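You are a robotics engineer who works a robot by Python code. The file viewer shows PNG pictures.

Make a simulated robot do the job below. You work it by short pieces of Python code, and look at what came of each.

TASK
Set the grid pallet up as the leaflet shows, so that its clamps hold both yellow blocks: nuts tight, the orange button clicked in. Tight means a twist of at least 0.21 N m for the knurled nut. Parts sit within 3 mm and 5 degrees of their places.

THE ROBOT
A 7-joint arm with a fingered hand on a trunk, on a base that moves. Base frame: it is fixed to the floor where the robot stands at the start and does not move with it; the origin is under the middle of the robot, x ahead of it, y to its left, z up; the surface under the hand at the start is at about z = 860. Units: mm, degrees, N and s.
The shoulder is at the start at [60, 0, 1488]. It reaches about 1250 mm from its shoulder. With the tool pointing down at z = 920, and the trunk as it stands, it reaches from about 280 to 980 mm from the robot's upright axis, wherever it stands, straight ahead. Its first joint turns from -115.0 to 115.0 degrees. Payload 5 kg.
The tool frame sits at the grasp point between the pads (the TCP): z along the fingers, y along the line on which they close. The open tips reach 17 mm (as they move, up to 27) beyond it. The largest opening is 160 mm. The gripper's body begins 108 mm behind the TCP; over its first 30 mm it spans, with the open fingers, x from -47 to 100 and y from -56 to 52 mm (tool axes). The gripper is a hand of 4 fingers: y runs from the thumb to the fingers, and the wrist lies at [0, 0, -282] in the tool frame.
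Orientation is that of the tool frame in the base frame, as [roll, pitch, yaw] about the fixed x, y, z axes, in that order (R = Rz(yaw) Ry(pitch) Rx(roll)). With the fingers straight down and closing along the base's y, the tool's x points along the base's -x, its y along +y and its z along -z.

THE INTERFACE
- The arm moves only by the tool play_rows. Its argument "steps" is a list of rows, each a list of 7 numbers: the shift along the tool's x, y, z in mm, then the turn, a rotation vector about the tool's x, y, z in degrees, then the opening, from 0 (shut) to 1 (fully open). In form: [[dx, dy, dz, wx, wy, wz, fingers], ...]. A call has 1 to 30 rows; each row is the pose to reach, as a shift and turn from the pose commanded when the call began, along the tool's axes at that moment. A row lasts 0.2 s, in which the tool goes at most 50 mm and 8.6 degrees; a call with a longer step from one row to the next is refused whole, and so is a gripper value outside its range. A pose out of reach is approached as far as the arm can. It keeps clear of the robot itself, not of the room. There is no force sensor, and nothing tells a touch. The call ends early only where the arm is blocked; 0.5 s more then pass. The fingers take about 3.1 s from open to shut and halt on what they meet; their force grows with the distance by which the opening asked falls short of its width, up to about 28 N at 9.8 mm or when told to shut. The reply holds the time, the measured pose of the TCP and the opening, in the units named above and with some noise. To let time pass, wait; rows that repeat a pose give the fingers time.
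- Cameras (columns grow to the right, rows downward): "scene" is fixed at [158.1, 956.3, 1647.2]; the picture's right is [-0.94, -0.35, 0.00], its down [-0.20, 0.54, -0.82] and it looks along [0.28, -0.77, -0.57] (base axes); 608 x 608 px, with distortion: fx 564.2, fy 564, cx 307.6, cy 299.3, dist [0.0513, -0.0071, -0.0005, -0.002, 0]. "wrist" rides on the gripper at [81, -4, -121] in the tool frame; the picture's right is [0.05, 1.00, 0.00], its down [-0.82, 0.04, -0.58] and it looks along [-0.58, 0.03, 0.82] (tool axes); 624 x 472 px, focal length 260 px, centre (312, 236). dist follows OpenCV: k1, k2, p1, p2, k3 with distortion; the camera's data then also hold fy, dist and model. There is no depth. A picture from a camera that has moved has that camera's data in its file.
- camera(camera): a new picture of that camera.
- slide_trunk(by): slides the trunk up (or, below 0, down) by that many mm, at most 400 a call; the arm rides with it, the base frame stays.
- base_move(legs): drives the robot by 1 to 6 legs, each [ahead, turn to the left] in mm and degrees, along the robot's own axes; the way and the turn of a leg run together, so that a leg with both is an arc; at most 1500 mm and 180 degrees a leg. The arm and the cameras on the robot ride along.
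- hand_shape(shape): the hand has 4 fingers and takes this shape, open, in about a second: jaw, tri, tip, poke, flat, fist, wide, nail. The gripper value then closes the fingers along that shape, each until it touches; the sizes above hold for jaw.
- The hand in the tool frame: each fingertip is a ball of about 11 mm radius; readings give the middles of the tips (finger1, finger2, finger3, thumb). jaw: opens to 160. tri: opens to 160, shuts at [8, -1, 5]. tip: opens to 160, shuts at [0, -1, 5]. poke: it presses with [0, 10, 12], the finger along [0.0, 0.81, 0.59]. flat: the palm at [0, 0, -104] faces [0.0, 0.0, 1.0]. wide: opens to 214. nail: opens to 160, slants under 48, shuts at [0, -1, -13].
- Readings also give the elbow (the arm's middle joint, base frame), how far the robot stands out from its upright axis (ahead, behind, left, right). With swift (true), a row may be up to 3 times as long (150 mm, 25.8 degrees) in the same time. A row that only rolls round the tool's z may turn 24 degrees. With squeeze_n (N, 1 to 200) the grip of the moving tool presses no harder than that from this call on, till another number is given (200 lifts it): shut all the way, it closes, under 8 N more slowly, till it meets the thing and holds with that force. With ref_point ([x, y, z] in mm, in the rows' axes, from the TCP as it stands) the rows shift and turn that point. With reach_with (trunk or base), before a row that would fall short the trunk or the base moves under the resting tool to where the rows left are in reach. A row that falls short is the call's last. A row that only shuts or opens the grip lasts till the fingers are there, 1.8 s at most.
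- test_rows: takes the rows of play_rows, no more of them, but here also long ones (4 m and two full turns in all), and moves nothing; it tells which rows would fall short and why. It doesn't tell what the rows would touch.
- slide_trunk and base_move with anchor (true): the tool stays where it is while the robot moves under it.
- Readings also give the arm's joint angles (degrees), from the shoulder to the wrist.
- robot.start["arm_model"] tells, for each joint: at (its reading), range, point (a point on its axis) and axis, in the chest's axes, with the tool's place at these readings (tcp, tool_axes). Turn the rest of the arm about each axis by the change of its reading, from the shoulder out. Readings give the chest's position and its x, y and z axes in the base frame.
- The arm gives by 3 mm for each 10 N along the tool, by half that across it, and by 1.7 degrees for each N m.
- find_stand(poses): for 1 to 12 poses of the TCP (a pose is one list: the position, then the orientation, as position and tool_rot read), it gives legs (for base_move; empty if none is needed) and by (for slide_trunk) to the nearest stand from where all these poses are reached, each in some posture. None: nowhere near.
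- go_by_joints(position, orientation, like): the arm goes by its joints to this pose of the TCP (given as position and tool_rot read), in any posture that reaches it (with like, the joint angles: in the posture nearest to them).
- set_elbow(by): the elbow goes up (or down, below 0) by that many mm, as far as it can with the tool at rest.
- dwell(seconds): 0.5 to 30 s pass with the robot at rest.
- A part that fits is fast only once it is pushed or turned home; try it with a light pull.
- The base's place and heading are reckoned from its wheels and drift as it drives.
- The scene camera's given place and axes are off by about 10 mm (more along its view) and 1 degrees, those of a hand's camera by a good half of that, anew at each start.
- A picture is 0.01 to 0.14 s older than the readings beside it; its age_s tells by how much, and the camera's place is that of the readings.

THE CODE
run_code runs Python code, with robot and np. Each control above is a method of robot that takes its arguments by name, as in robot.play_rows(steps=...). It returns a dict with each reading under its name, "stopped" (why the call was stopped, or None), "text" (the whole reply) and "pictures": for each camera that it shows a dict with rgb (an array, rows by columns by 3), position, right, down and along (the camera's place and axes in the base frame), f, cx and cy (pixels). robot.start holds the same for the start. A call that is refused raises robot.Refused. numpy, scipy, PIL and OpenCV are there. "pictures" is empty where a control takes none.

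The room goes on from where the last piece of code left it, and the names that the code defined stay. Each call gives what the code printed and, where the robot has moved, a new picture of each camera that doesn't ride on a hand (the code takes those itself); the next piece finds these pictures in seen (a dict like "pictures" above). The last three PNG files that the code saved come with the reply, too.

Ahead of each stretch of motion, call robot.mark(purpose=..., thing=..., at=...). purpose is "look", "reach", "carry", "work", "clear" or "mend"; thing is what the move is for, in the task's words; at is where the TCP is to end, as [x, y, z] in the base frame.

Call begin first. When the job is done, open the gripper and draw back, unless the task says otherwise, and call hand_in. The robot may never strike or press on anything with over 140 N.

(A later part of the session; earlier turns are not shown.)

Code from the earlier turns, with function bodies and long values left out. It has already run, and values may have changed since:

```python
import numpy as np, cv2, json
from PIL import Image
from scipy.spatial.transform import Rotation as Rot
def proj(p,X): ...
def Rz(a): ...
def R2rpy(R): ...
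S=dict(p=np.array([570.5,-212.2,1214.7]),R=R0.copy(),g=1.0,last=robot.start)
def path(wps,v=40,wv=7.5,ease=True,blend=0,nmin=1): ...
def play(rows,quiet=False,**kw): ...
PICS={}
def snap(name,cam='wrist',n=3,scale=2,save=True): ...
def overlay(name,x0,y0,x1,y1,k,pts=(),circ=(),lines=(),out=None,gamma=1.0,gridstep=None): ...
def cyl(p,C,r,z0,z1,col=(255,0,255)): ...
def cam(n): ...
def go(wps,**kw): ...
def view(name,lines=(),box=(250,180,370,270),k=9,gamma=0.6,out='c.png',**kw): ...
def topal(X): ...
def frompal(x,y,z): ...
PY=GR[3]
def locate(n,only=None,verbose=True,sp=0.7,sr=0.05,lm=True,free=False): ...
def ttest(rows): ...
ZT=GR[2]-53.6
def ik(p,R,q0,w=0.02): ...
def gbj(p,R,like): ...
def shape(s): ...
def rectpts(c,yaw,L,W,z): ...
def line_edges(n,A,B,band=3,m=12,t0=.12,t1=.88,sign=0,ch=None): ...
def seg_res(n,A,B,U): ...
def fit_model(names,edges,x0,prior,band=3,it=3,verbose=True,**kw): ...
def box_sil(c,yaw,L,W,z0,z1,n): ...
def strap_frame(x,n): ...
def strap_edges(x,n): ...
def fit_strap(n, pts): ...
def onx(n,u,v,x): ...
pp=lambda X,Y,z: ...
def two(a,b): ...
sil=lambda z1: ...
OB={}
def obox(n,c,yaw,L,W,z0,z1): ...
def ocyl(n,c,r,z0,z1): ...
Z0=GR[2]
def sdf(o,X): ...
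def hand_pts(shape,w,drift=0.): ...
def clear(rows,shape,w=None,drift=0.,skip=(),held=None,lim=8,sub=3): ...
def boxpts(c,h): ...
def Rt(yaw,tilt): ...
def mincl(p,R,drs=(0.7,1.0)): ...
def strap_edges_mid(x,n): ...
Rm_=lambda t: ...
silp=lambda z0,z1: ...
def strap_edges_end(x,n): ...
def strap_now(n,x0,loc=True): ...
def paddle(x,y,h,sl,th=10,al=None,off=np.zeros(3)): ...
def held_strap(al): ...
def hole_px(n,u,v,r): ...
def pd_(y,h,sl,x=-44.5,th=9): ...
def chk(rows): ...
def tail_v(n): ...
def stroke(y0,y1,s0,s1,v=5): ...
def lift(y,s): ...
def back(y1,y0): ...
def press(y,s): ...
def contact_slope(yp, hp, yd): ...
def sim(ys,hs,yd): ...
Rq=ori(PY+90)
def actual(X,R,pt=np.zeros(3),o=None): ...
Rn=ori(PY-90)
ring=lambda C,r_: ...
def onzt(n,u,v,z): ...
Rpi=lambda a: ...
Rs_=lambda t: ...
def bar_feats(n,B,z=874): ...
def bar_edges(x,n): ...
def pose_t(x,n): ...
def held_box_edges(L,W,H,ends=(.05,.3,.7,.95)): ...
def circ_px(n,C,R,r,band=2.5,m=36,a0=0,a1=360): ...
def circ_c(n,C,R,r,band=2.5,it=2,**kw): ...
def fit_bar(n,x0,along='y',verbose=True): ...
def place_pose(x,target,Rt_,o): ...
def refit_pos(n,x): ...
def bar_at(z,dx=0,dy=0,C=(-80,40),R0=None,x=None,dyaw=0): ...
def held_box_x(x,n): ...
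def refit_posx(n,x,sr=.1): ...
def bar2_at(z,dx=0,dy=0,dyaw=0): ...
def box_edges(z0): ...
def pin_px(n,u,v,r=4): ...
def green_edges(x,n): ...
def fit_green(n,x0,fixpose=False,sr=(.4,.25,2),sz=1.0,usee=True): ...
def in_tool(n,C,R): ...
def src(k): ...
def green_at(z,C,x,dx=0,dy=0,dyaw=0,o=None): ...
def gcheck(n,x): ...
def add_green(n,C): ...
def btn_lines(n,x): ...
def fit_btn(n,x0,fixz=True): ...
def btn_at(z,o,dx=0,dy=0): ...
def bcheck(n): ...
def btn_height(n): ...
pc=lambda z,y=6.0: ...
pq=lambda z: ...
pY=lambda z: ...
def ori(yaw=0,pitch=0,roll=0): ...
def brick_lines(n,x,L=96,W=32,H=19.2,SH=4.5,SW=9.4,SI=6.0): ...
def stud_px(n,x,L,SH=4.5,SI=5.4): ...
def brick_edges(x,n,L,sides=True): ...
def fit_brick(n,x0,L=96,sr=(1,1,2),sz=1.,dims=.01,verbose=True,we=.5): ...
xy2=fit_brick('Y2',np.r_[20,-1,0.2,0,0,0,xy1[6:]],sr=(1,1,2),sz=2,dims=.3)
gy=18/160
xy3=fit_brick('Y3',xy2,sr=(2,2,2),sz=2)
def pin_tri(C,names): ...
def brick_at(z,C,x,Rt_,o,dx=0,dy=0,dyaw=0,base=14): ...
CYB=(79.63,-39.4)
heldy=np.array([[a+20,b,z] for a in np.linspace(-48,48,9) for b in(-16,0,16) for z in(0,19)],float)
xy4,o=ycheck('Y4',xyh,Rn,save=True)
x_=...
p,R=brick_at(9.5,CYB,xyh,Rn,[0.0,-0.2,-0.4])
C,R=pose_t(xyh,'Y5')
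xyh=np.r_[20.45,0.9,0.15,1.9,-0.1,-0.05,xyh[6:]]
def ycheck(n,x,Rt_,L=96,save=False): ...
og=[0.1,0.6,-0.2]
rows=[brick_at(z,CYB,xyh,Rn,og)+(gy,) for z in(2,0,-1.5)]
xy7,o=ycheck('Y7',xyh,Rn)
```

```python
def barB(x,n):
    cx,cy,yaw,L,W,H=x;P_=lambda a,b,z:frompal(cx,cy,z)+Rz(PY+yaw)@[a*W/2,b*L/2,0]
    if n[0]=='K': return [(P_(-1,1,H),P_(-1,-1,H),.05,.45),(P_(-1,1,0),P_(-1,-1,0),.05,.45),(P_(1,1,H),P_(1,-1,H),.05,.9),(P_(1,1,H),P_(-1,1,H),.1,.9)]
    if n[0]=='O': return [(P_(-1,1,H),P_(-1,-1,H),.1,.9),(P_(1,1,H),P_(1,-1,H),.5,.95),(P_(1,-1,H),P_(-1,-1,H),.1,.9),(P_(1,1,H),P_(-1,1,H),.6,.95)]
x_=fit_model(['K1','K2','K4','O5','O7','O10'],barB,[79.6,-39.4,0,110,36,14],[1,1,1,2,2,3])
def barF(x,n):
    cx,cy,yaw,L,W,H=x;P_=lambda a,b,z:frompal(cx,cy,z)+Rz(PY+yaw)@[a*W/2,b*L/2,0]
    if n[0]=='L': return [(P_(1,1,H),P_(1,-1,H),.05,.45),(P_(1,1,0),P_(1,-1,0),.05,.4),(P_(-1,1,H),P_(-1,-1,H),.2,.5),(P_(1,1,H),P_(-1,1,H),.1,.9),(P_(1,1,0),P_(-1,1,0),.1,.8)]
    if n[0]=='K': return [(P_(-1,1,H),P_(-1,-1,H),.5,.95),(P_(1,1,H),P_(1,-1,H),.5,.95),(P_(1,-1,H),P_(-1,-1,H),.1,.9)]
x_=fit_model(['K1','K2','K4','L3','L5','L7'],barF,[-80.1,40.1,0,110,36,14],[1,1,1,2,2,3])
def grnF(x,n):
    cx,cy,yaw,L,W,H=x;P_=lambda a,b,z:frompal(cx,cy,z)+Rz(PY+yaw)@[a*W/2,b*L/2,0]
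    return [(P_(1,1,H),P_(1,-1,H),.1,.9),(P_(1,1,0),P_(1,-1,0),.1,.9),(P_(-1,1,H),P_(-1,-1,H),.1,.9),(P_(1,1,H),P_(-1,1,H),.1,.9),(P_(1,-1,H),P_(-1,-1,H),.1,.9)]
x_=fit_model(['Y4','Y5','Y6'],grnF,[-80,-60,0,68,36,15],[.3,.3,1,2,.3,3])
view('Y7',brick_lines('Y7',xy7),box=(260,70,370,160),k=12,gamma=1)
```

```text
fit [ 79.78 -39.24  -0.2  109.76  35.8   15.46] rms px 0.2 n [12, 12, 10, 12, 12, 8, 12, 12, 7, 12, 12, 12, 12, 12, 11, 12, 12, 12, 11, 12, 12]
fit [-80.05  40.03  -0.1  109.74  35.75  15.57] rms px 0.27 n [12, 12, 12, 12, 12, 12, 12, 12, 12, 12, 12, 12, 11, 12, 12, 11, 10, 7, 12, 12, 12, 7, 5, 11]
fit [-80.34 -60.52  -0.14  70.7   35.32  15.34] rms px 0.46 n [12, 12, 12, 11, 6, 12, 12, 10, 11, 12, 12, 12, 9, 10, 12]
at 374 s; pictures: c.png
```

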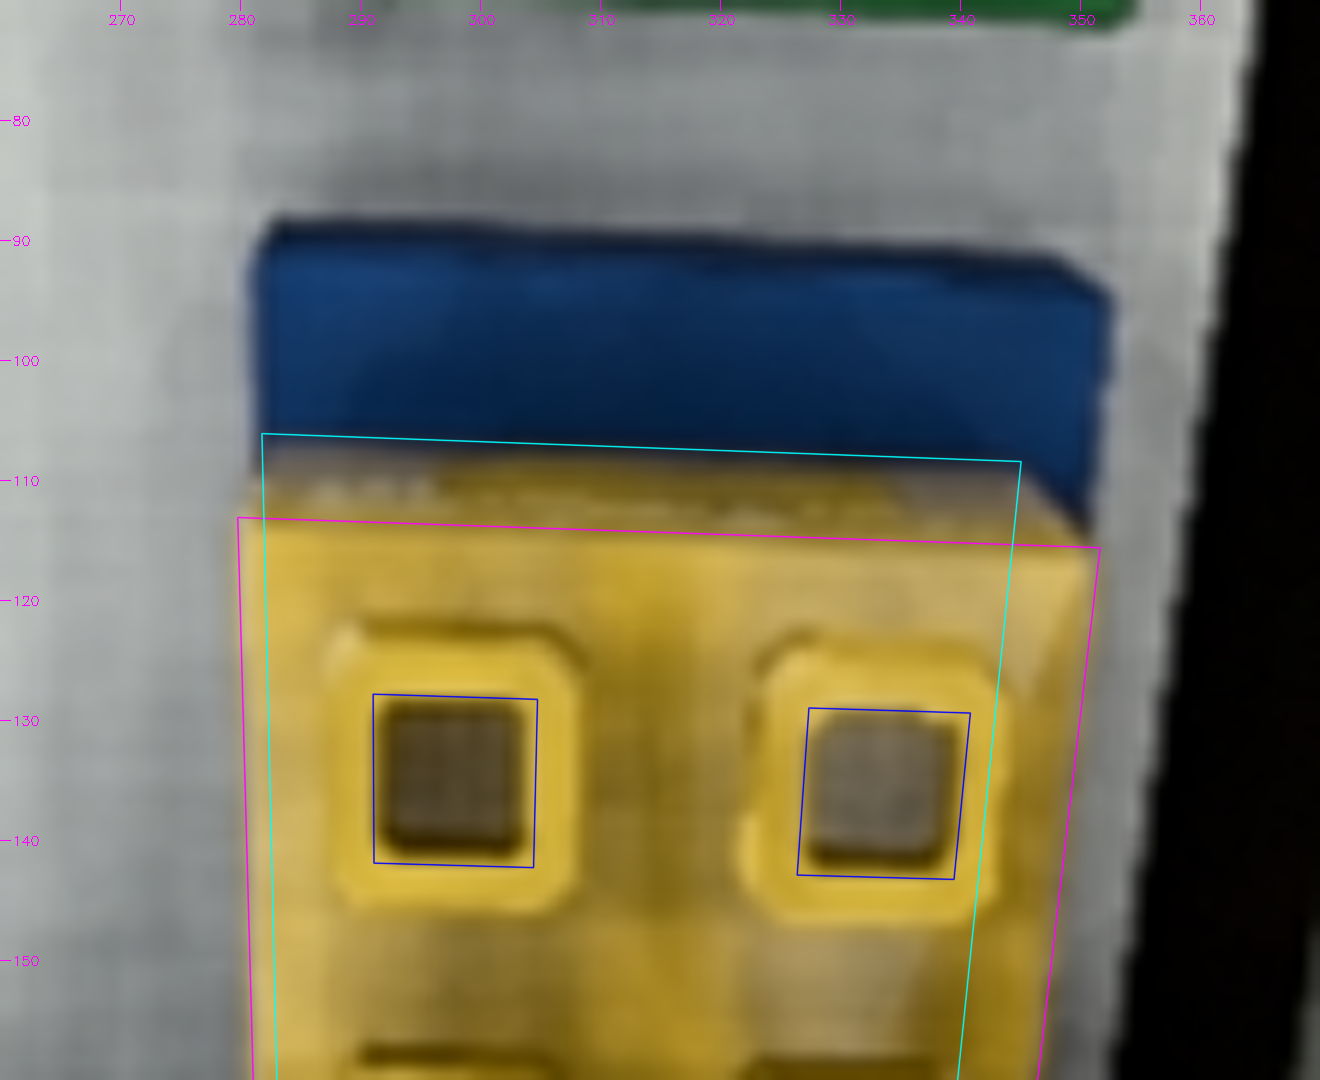

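```python
HBAR=15.4
def add_brick(n,C,L): obox(n,frompal(*C,0),PY+90,L,32,Z0+HBAR,Z0+HBAR+23.6)
for k in('blueF','blueB'):
    t_,c_,R_,h_=OB[k];OB[k]=(t_,np.r_[c_[:2],Z0+HBAR/2],R_,np.r_[h_[:2],HBAR/2])
add_brick('yelB',(79.3,-39.2),96);OB.pop('pinB16');OB.pop('pinB-16')
Y1c=np.array([730.6,167.5,ZT]);Ry1=ori(-23)
pY=lambda z:Y1c+[0,0,z]-Ry1@[20,0.5,0]
p0,Rc=S['p'].copy(),S['R'].copy();w=42/160
rowsA=[(p0+[0,0,2.2],Rc,gy),(p0+[0,0,2.2],Rc,w)]
S_=dict(S);S['p'],S['g']=p0+[0,0,2.2],w
t0=topal(p0)
rowsB=path([(frompal(t0[0],t0[1]-1,66),Rc,w),(frompal(t0[0]+40,t0[1]-1,76),Rz(5)@Rn,46/160),(frompal(200,0,62),Rz(55)@Rn,50/160),(pY(55),Ry1,50/160)],v=26,blend=.6)
S.update(S_)
clear(rowsA[1:]+rowsB+[(pY(19.3),Ry1,42/160)],'jaw',lim=12,skip=('table',));print(len(rowsB),ttest(rowsA+rowsB+[(pY(19.3),Ry1,42/160)]))
```

```text
clear: stud3-th0 3.7@0, yelB-f10 4.2@0, yelB-f20 4.2@1, yel1-f10 4.3@15, yel1-f20 4.3@15, yel1-f30 4.5@15, yelB-f30 4.6@0, yel1-th0 6.4@15, yelB-th0 6.5@0, blueB-f30 7.6@0, blueB-f10 7.7@0, blueB-f20 7.7@0, blueB-th0 9.8@0
14 every row is in reach
at 374 s; pictures: scene
```

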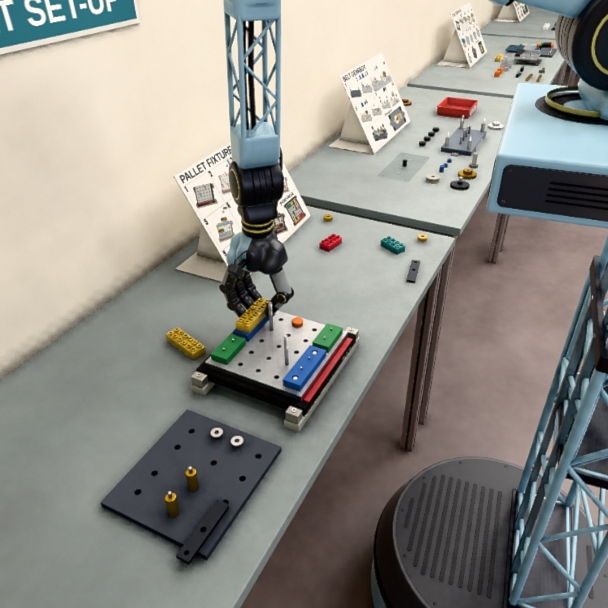

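```python
robot.mark(purpose='clear',thing='yellow block (back)',at=[float(v) for v in frompal(t0[0],t0[1]-1,66)])
play(rowsA,quiet=True)
xy8,o=ycheck('Y8',xyh,Rn)
play(rowsB[:3],quiet=True) if False else None
robot.mark(purpose='reach',thing='yellow block (front)',at=[float(v) for v in pY(19.3)])
play(rowsB)
snap('Z1');locate('Z1')
xz=np.r_[in_tool('Z1',Y1c+[0,0,19],Ry1),xyh[6:]]
xz1=fit_brick('Z1',xz,sr=(.2,.2,3),sz=2,we=2);C,R=pose_t(xz1,'Z1');print(C,R2rpy(R))
```

```text
Y8 holes 7 [] tool [588.72  87.73 947.39] off [-0.81  1.   -0.31] rot off [0.11 0.21 0.07]
Y8 [20.35  0.87 -0.51  1.52 -0.43 -0.26 95.82 32.2  19.    4.42] studs 12 rms 0.12 edges [0.39, 0.18, -0.47, 0.43, -0.43]
underside [ 78.65 -39.29  15.27] rot [-0.16 -0.25 -0.28]
t 379.3 pos [750.3, 158.9, 913.3] rot [-179.7, -0.1, 156.9] open 49.5 q [-20.4, 72.5, -10.4, 85.0, 23.7, 24.8, -71.5]  
   cmd [748.81 159.23 915.12] err [ 1.49 -0.33 -1.82] rot err [-0.24  0.21 -0.1 ]
Z1 holes 0 [] tool [749.71 158.89 912.72] off [ 0.9  -0.33 -2.4 ] rot off [-0.29  0.17 -0.03]
Z1 [20.45  0.2  35.63 -0.39 -0.12  0.01 95.82 32.2  19.    4.42] studs 12 rms 0.13 edges [-0.18, 0.53, 0.2, 0.04, 0.04]
[730.87 166.9  877.11] [179.94   0.07 156.97]
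at 379 s; pictures: scene, Z1.png
```

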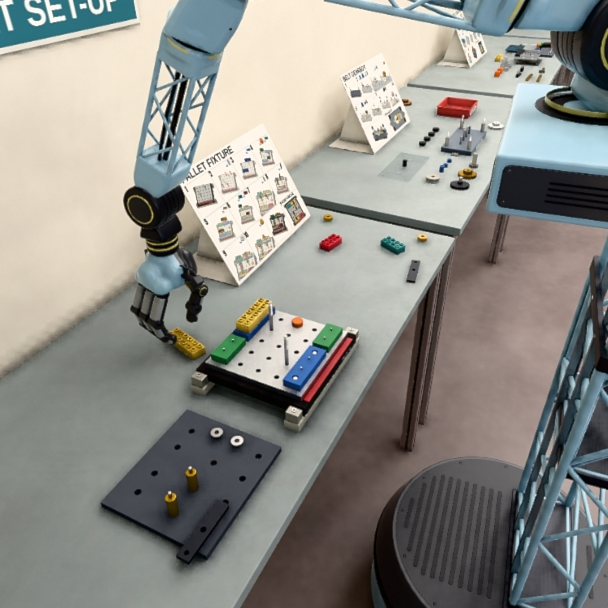

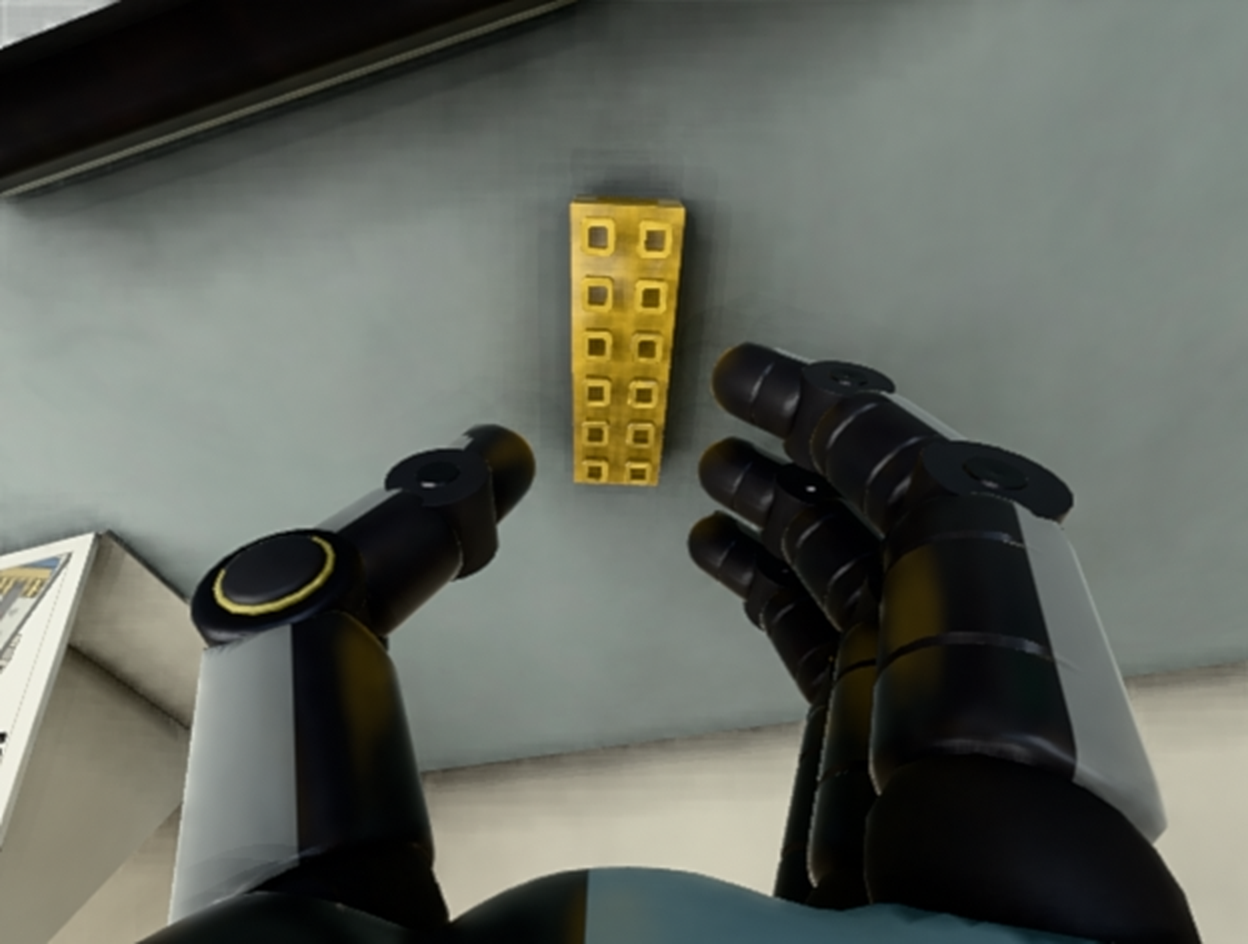

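```python
pg=S['p']+[0,0,-35.0]+Ry1@[0.2,-0.2,0]
go([(pg,Ry1,42/160)],v=15)
r=play([(pg,Ry1,gy)],squeeze_n=20);print(r['fingertips'])
snap('Z2',save=False);xz2=fit_brick('Z2',xyh,sr=(3,3,3),sz=3,we=2)
OB.pop('yel1')
CYF=(-80.1,40.1)
pH,RH=brick_at(17,CYF,xz2,Rq,[0.3,0,-0.4],dy=1.5,base=HBAR);tp_=topal(pH);print(tp_)
rows=path([(pg+[0,0,40],Ry1,gy),(frompal(190,40,70),Rz(20)@Ry1,gy),(frompal(60,60,100),Rz(70)@Ry1,gy),(frompal(-60,tp_[1],100),RH,gy),(frompal(tp_[0],tp_[1],82),RH,gy),(pH,RH,gy)],v=32,blend=.8)
clear(rows[1:],'jaw',w=30,held=heldy,lim=14);print(len(rows),ttest(rows+[(pH-[0,0,17],RH,gy)]))
q=np.array(S['last']['joint angles'])
for rw in rows: q,e_=ik(rw[0],rw[1],q)
print(q)
```

```text
t 380.6 pos [747.7, 157.9, 880.0] rot [-179.8, -0.1, 156.8] open 41.5 q [-19.8, 76.0, -9.7, 82.5, 23.5, 23.7, -71.1]  
   cmd [748.55 159.12 880.12] err [-0.85 -1.22 -0.12] rot err [-0.14  0.17 -0.2 ]
t 381.8 pos [747.4, 157.9, 880.4] rot [-179.8, -0.1, 156.8] open 28.8 q [-19.8, 75.9, -9.6, 82.6, 23.6, 23.6, -71.2]  
   cmd [748.55 159.12 880.12] err [-1.15 -1.22  0.28] rot err [-0.14  0.17 -0.2 ]
[[30.2, 24.8, 6.1], [-0.1, 25.0, 6.2], [-30.1, 23.6, 5.5], [0.0, -24.6, 2.6]]
Z2 [19.03  1.    0.41  1.42 -0.17  0.92 95.82 32.2  19.    4.42] studs 12 rms 0.14 edges [0.13, 0.53, -0.25, 0.11, -0.01]
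[-79.7   60.61  52.13]
clear: stud1-th0 4.0@17, stud1-held 7.7@15, pinF16-held 12.2@17, pinF-16-held 12.4@17
19 every row is in reach
[ -30.49   58.98   -0.71  126.05  -19.11   -3.98 -125.45]
at 382 s; pictures: scene
```

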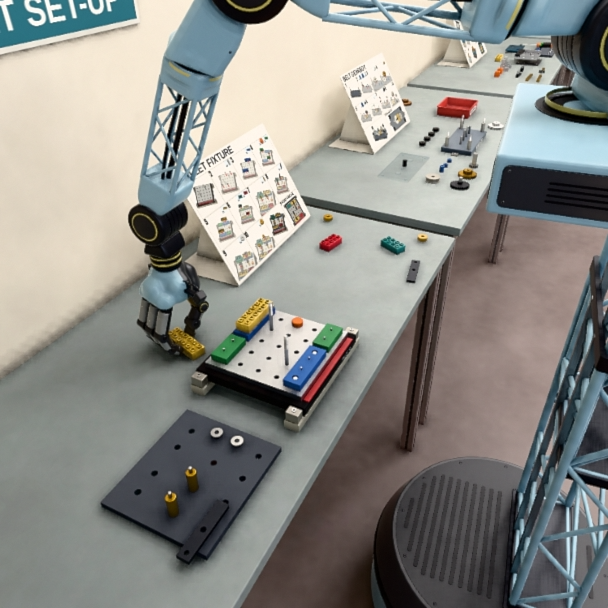

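```python
robot.mark(purpose='carry',thing='yellow block (front)',at=[float(v) for v in brick_at(0,CYF,xz2,Rq,[0,0,0],base=HBAR)[0]])
rows=path([(pg+[0,0,40],Ry1,gy),(frompal(190,40,70),Rz(20)@Ry1,gy),(frompal(60,60,102),Rz(70)@Ry1,gy),(frompal(-74,tp_[1],102),RH,gy),(frompal(tp_[0]-1,tp_[1],80),RH,gy),(pH,RH,gy)],v=32,blend=.8)
clear(rows[1:],'jaw',w=30,held=heldy,lim=14)
play(rows)
xz3,o=ycheck('Z3',xz2,Rq,save=True)
```

```text
clear: stud1-th0 4.0@17, pinF16-held 12.2@17, pinF-16-held 12.4@17, stud1-held 13.3@15
t 386.1 pos [445.1, 224.2, 966.0] rot [178.7, -0.2, -95.6] open 28.8 q [-30.7, 58.6, -0.9, 126.4, -21.0, -4.0, -123.3]  
   cmd [445.39 224.44 965.85] err [-0.29 -0.24  0.15] rot err [-0.05 -0.12 -0.23]
Z3 holes 8 ['w0'] tool [444.67 224.5  965.91] off [-0.72  0.06  0.06] rot off [-0.    0.04 -0.23]
Z3 [19.14  1.    0.23  1.72  0.03  0.81 95.82 32.2  19.    4.42] studs 12 rms 0.09 edges [-0.02, 0.14, 1.18, -0.08, -0.02]
underside [-81.11  41.38  33.04] rot [0.26 0.2  0.12]
at 386 s; pictures: scene, Z3.png
```

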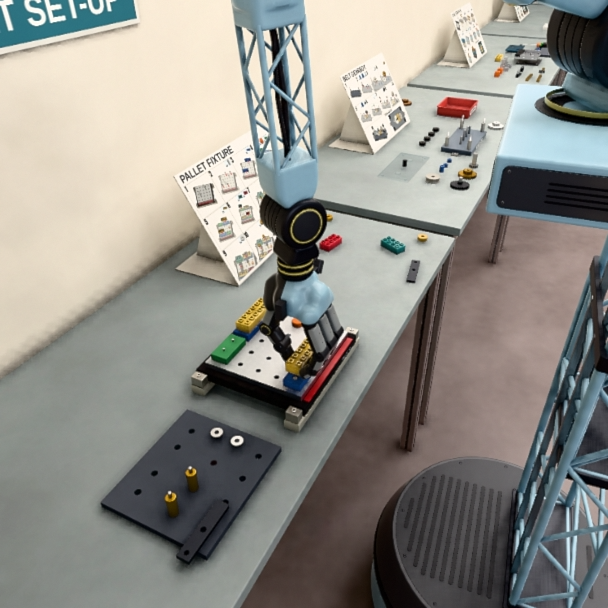

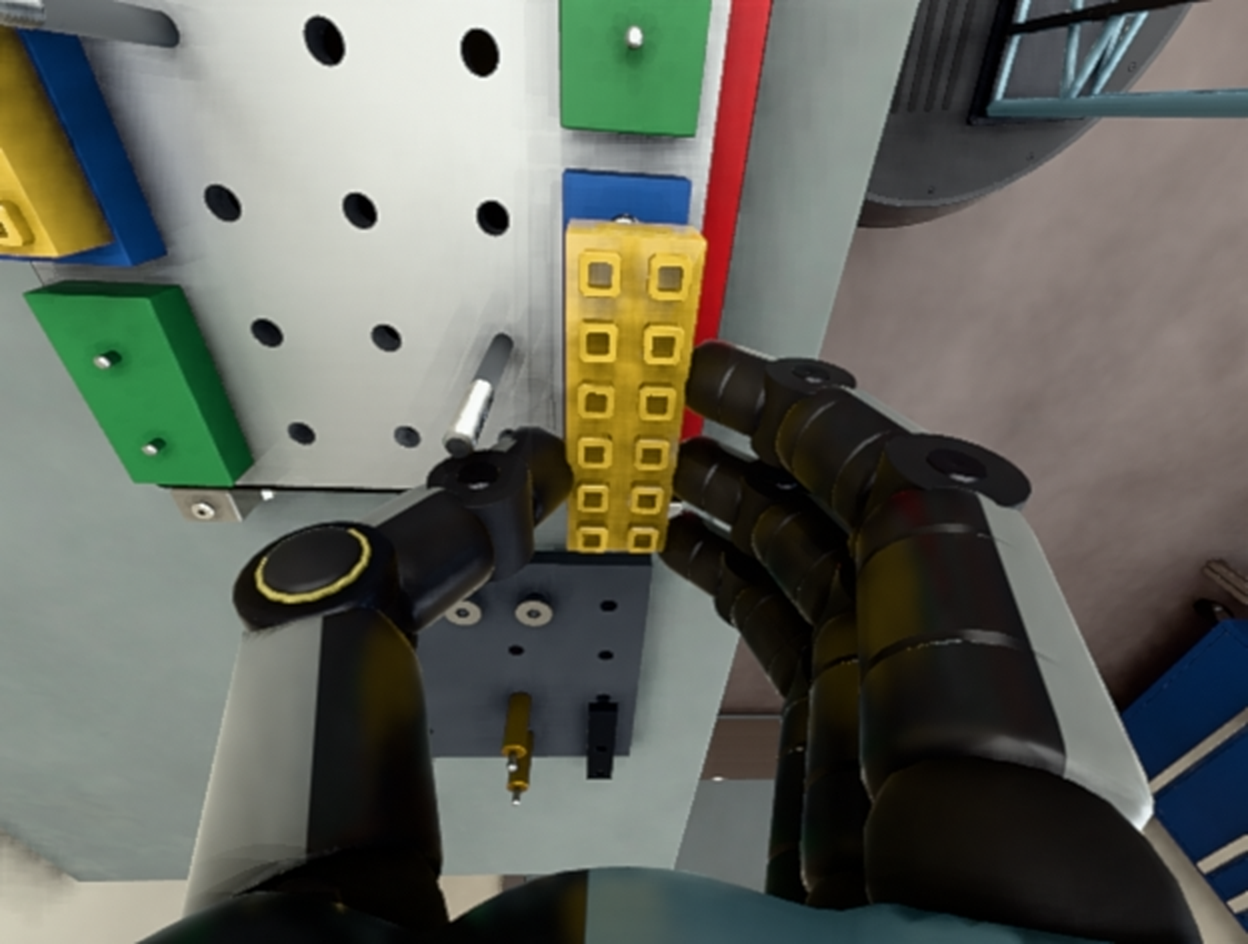

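```python
xz=xz3.copy()
og=[-0.3,0,-0.2]
go([brick_at(8,CYF,xz,Rq,og,dy=.2,base=HBAR)+(gy,)],v=4)
xz4,o=ycheck('Z4',xz,Rq)
```

```text
t 387.2 pos [444.3, 225.3, 955.5] rot [178.4, 0.3, -95.6] open 29.1 q [-30.1, 59.8, -0.6, 125.8, -21.5, -4.6, -123.3]  
   cmd [445.9  223.25 956.53] err [-1.6   2.05 -1.03] rot err [ 0.25 -0.15 -0.12]
Z4 holes 8 ['w0', 'w1'] tool [444.64 223.94 956.35] off [-1.25  0.7  -0.19] rot off [ 0.14 -0.11 -0.13]
Z4 [18.97  0.74  0.29  1.38  0.54  0.51 95.82 32.2  19.    4.42] studs 12 rms 0.09 edges [-0.06, 0.27, 0.63, 0.05, 0.16]
underside [-80.99  40.95  23.3 ] rot [-0.25  0.36 -0.18]
at 387 s; pictures: scene
```

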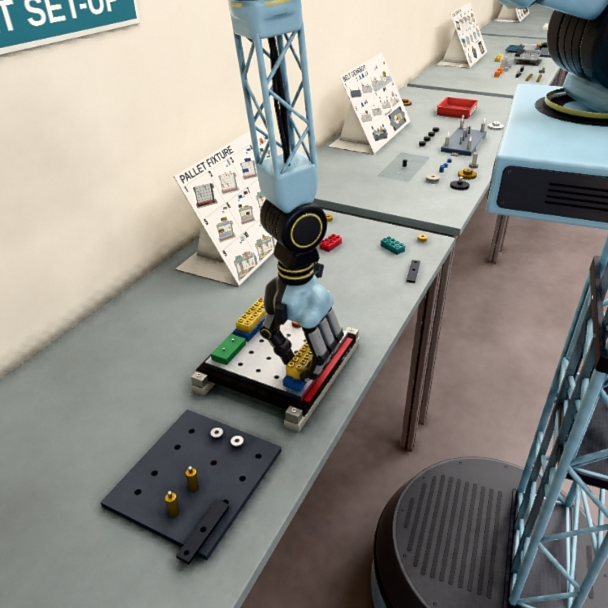

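```python
def studl(n,C): return cyl(cam(n),C,4,Z0,Z0+65)
ims=[overlay(n,195,170,295,270,6,lines=studl(n,frompal(*c_,0)),gamma=.6,out='t.png') for n,c_ in(('Z3',(-40,40)),('Z4',(-40,40)),('Y6',(40,-40)))]
Image.fromarray(np.hstack(ims)).save('c.png')
print(PICS['Z3']['tips'],PICS['Z4']['tips'])
for n,c_ in(('Z3',(-40,40)),('Z4',(-40,40)),('Y5',(40,-40)),('Y6',(40,-40)),('Y7',(40,-40)),('Y8',(40,-40))): print(n,in_tool(n,frompal(*c_,65),np.eye(3))[:3].round(1))
```

```text
[[30.2, 24.8, 6.1], [-0.1, 25.0, 6.2], [-30.1, 23.6, 5.5], [0.0, -24.6, 2.6]] [[30.2, 24.8, 6.1], [-0.1, 25.0, 6.2], [-30.1, 23.6, 5.5], [0.0, -24.6, 2.6]]
Z3 [ 21.1 -39.8 -13.8]
Z4 [ 20.4 -39.5 -23.6]
Y5 [ 19.1 -37.9 -22.4]
Y6 [ 19.3 -38.2 -29.2]
Y7 [ 19.9 -37.3 -31.9]
Y8 [ 19.7 -36.8 -32.4]
at 387 s; pictures: t.png, c.png
```

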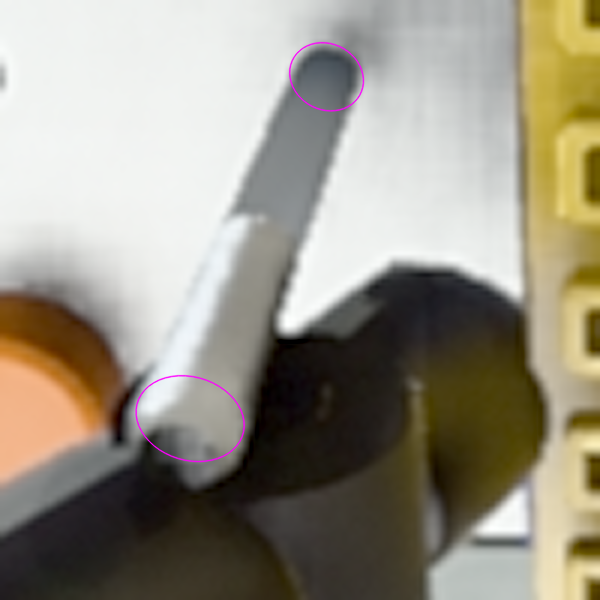

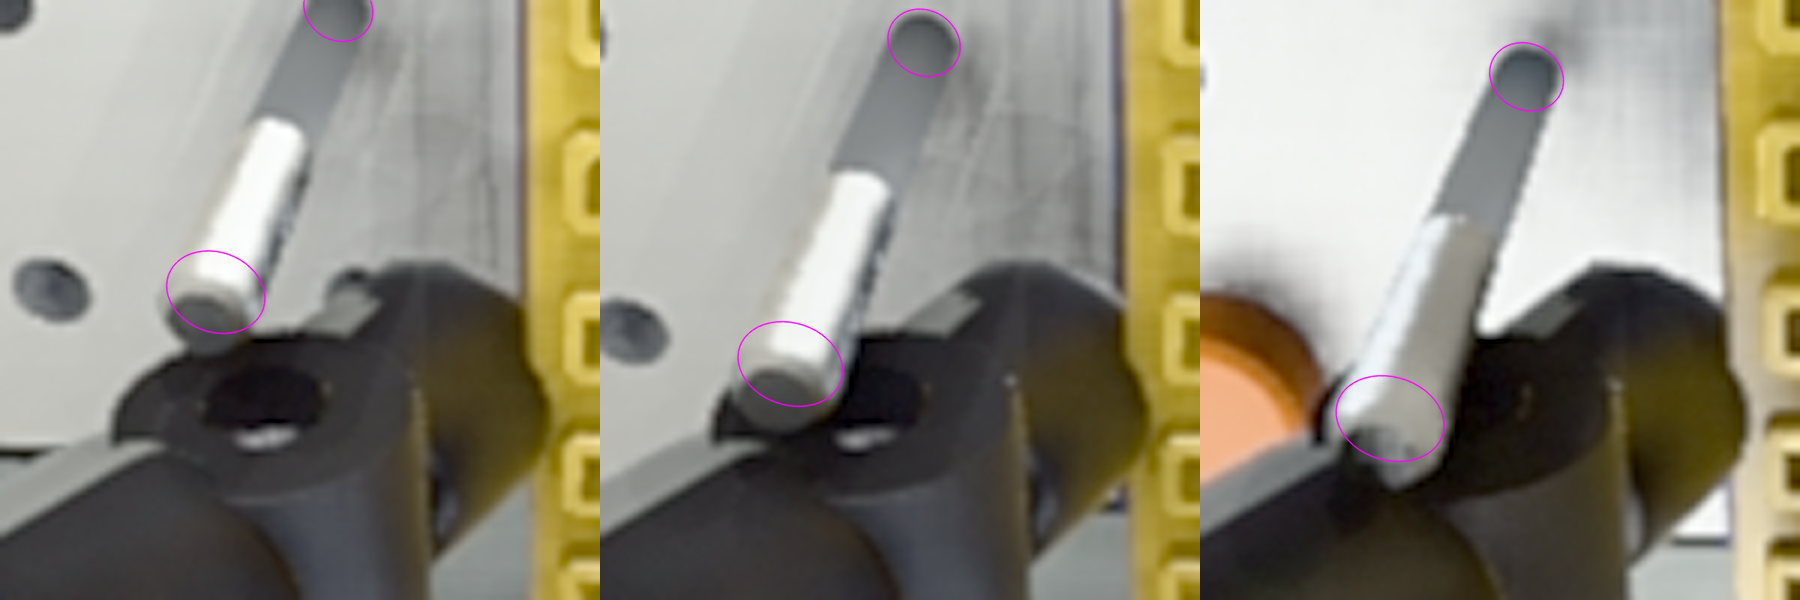

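```python
ocyl('stud1',frompal(-40,40,0),4,Z0,Z0+68.5);ocyl('stud3',frompal(40,-40,0),4,Z0,Z0+68.5)
xz=(xz4*2+xz3)/3
og=[-0.9,0.45,-0.2]
play([brick_at(z,CYF,xz,Rq,og,base=HBAR)+(gy,) for z in(7.7,7,5,3)])
xz5,o=ycheck('Z5',xz,Rq)
```

```text
t 388.3 pos [446.5, 221.5, 951.6] rot [178.4, 0.3, -95.6] open 29.1 q [-30.0, 60.4, -0.8, 125.4, -21.6, -4.9, -123.3]  
   cmd [446.36 222.49 951.69] err [ 0.14 -0.99 -0.09] rot err [-0.07  0.12  0.09]
Z5 holes 8 ['w0', 'w1'] tool [445.51 222.5  951.73] off [-0.85  0.01  0.04] rot off [-0.12  0.1   0.08]
Z5 [18.93  0.72  0.36  1.46  0.46  0.53 95.82 32.2  19.    4.42] studs 12 rms 0.1 edges [-0.07, 0.24, 0.42, 0.27, -0.37]
underside [-79.91  39.69  18.59] rot [-0.12  0.22 -0.15]
at 388 s; pictures: scene
```

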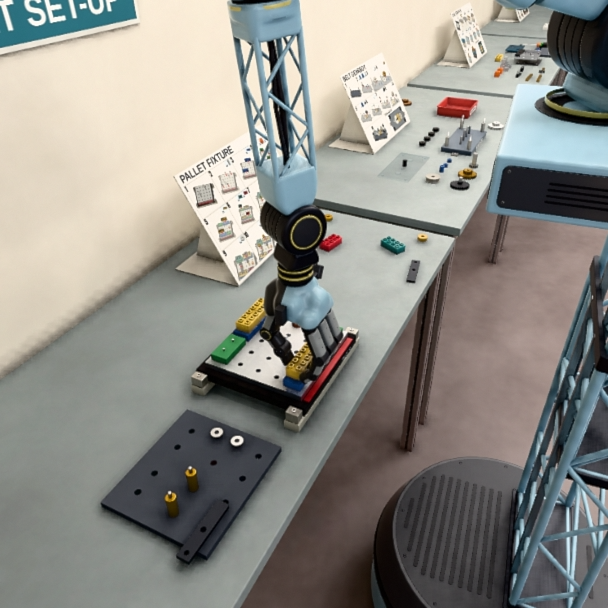

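```python
og=[-0.8,0.1,-0.1]
play([brick_at(z,CYF,xz,Rq,og,base=HBAR)+(gy,) for z in(1,-1.3)])
xz6,o=ycheck('Z6',xz,Rq)
p0,Rc=S['p'].copy(),S['R'].copy();w=42/160;t0=topal(p0)
robot.mark(purpose='clear',thing='yellow block (front)',at=[float(v) for v in frompal(t0[0],t0[1]+1,80)])
play([(p0+[0,0,1.3],Rc,gy),(p0+[0,0,1.3],Rc,w)],quiet=True)
xz7,o=ycheck('Z7',xz,Rq)
snap('sZ7','scene',save=False)
def brick_box(n,c,yaw,L): 
    R=Rz(yaw);p=cam(n);return [(proj(p,[np.r_[c[:2],ZT+z]+R@[s*L/2,t*16,0] for s,t in((1,1),(1,-1),(-1,-1),(-1,1),(1,1))]),col) for z,col in((0,(0,255,255)),(19.2,(255,0,255)))]
ims=[overlay('sZ7',375,230,415,260,20,lines=brick_box('sZ7',[417,-399],-28,64),out='t.png'),overlay('Y4',218,402,258,432,20,lines=brick_box('Y4',[417,-399],-28,64),out='t.png')]
ims2=[overlay('sZ7',312,228,352,258,20,lines=brick_box('sZ7',[580.2,-354.8],72.7,64),out='t.png'),overlay('Y4',301,387,341,417,20,lines=brick_box('Y4',[580.2,-354.8],72.7,64),out='t.png')]
Image.fromarray(np.vstack([np.hstack(ims),np.hstack(ims2)])).save('c.png')
```

```text
t 389.0 pos [446.4, 222.6, 947.8] rot [178.4, 0.3, -95.6] open 29.1 q [-30.1, 60.8, -0.9, 125.2, -21.6, -5.1, -123.2]  
   cmd [446.26 222.84 947.29] err [ 0.14 -0.24  0.51] rot err [-0.07  0.12  0.09]
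Z6 holes 8 ['w0', 'w1'] tool [445.68 222.7  948.55] off [-0.57 -0.13  1.26] rot off [-0.09  0.06  0.08]
Z6 [18.86  0.81  0.25  1.46  0.16  0.51 95.82 32.2  19.    4.42] studs 12 rms 0.09 edges [-0.26, 0.03, -0.16, 0.18, -0.31]
underside [-79.84  40.1   15.52] rot [-0.09 -0.12 -0.18]
Z7 holes 7 ['w0', 'w1'] tool [444.89 222.62 948.27] off [-1.37 -0.21 -0.32] rot off [-0.15  0.09  0.07]
Z7 [18.89  1.12  0.11  1.56  0.19  0.45 95.82 32.2  19.    4.42] studs 12 rms 0.09 edges [-0.32, 0.08, -0.0, 0.04, -0.38]
underside [-80.9   39.86  15.4 ] rot [-0.01 -0.03 -0.22]
at 391 s; pictures: scene, t.png, c.png
```

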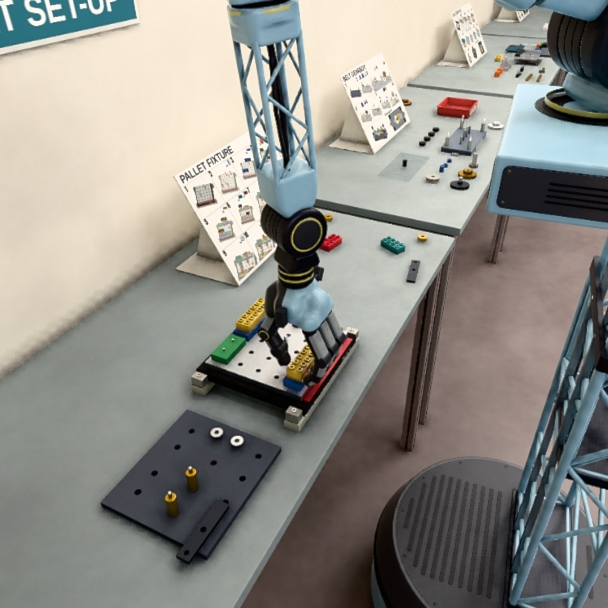

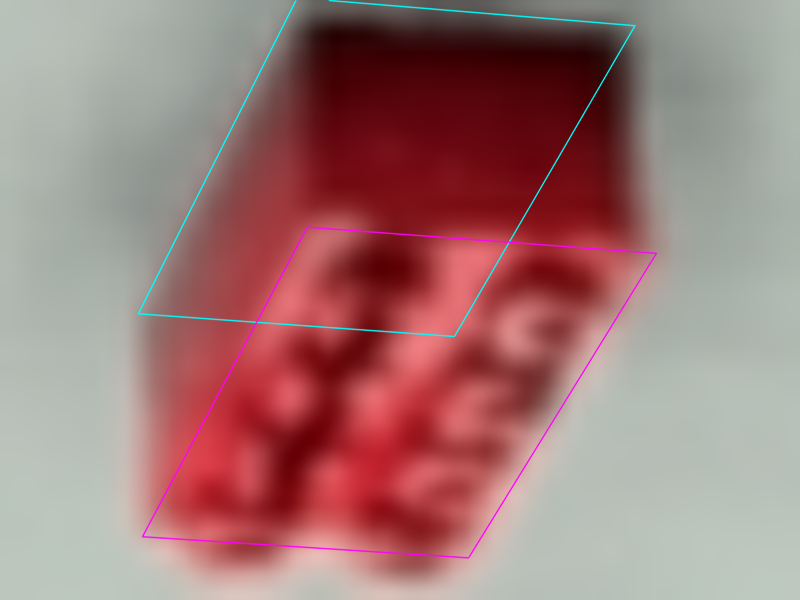

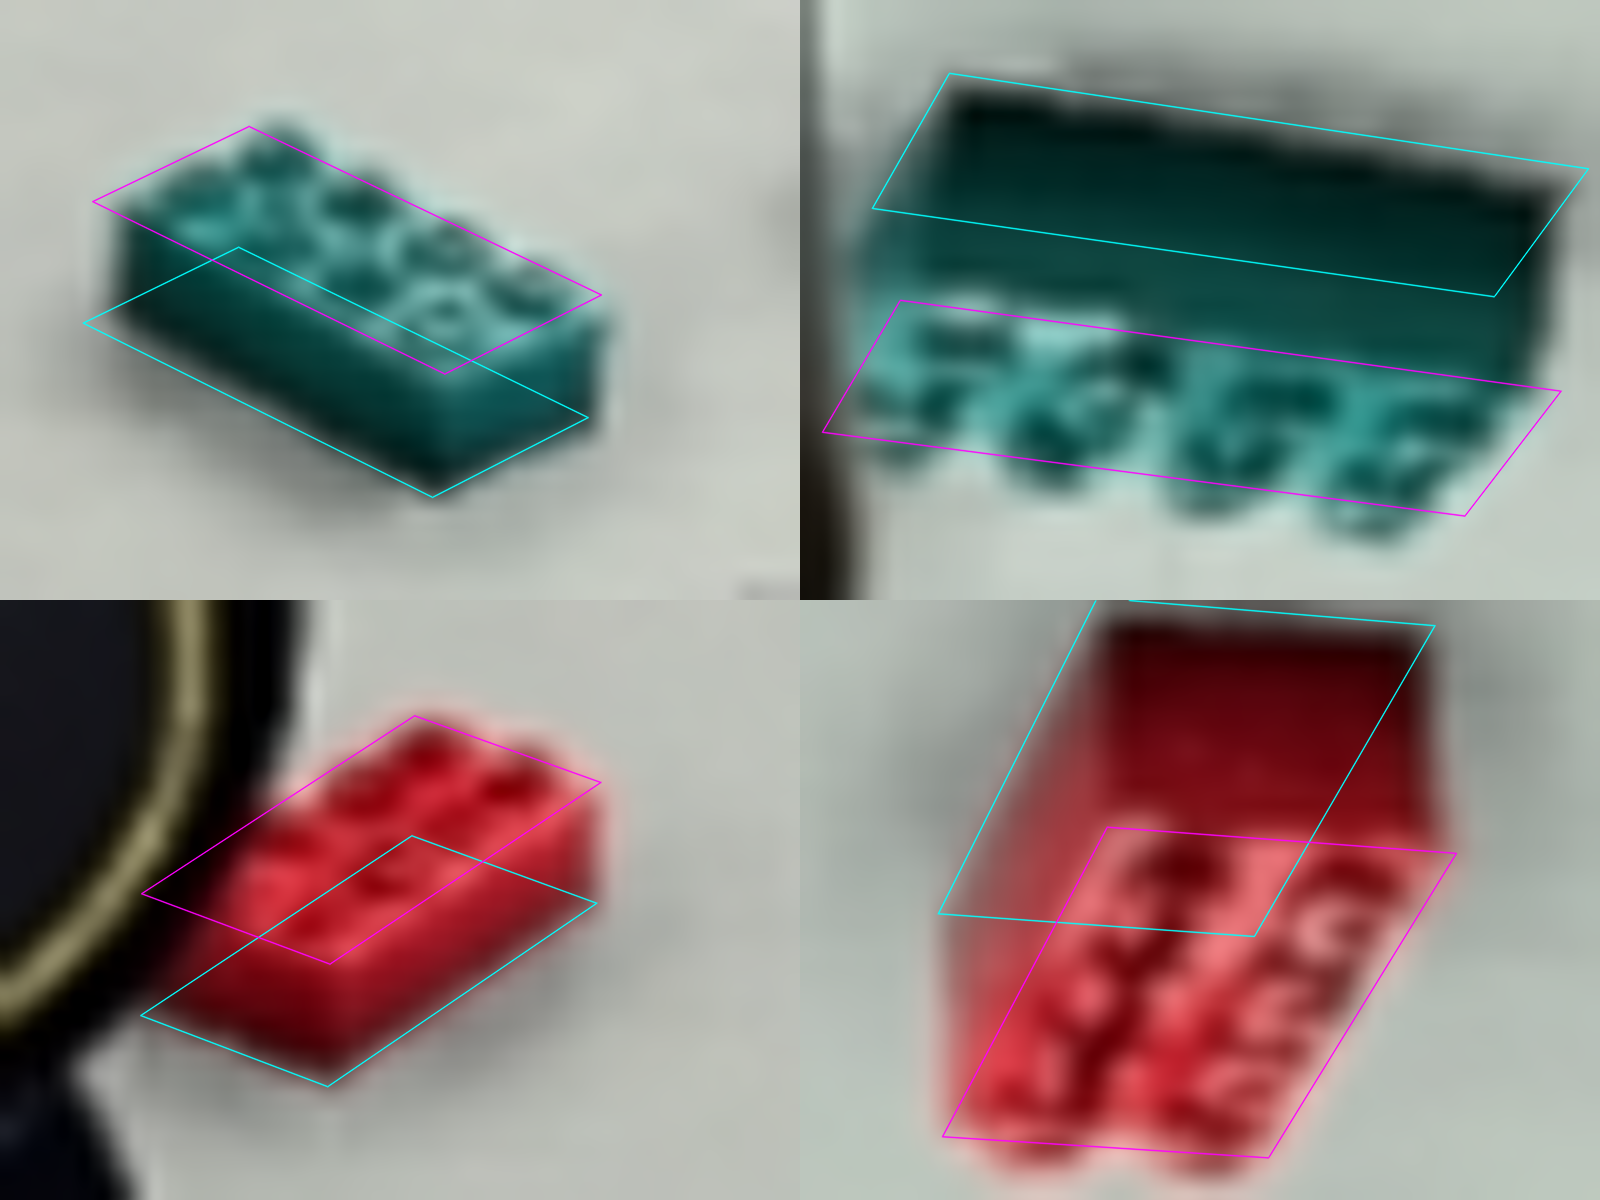

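```python
add_brick('yelF',(-80.6,39.9),96);OB.pop('pinF16');OB.pop('pinF-16')
TC=np.array([415.7,-399.5,ZT]);Rte=ori(-28)
pT=lambda z:TC+[0,0,z]-Rte@[0,0,0]
rows=path([(frompal(t0[0],t0[1]+1,66),Rc,w),(frompal(t0[0]-12,t0[1]-4,98),Rq,w),(frompal(-90,-120,98),Rz(-40)@Rq,48/160),(pT(110)+[0,60,0],Rz(8)@Rte,52/160),(pT(55),Rte,52/160)],v=40,blend=.6)
clear(rows+[(pT(19.3),Rte,42/160)],'jaw',lim=14,skip=('table',));print(len(rows),ttest(rows+[(pT(19.3),Rte,42/160)]))
```

```text
clear: stud1-th0 1.4@1, teal-f10 3.7@21, teal-f20 3.7@21, teal-f30 3.7@21, yelF-f10 6.8@0, teal-th0 7.0@21, yelF-f20 7.2@0, yelF-f30 7.6@0, yelF-th0 8.9@0
21 every row is in reach
at 391 s; pictures: scene
```

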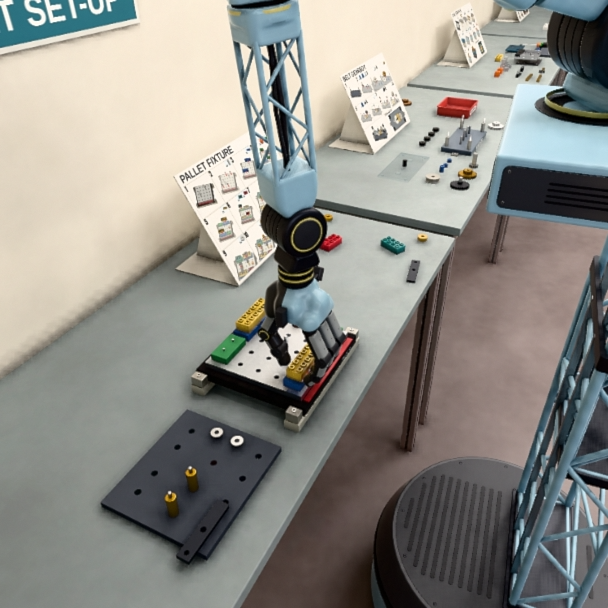

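```python
rows=path([(frompal(t0[0],t0[1]+4,62),Rc,w),(frompal(t0[0]-10,t0[1]+5,98),Rq,w),(frompal(-90,-120,98),Rz(-40)@Rq,48/160),(pT(110)+[0,60,0],Rz(8)@Rte,52/160),(pT(55),Rte,52/160)],v=40,blend=.5)
clear([(S['p'],S['R'],w)]+rows,'jaw',lim=14,skip=('table',))
robot.mark(purpose='reach',thing='teal block',at=[float(v) for v in pT(19.3)])
play(rows)
snap('V1');PICS['V1']['e']=np.zeros(6)
xt=np.r_[in_tool('V1',TC+[0,0,19],Rte),63.8,32.1,19,4.42]
view('V1',brick_lines('V1',xt,L=64),box=(260,130,360,270),k=8,gamma=.7)
```

```text
clear: stud1-th0 2.1@0, yelF-f10 3.7@0, yelF-f20 4.0@0, yelF-f30 4.3@0, yelF-th0 6.6@1, blueF-f10 8.5@0, blueF-f20 8.9@0, blueF-f30 9.2@0, blueF-th0 9.6@0
t 395.2 pos [414.1, -398.3, 914.2] rot [179.9, 0.1, 151.9] open 50.8 q [49.1, 65.6, 0.6, 112.3, -11.8, 2.1, -99.0]  
   cmd [ 415.7  -399.5   915.12] err [-1.6   1.2  -0.92] rot err [ 0.04 -0.14 -0.1 ]
at 395 s; pictures: scene, V1.png, c.png
```

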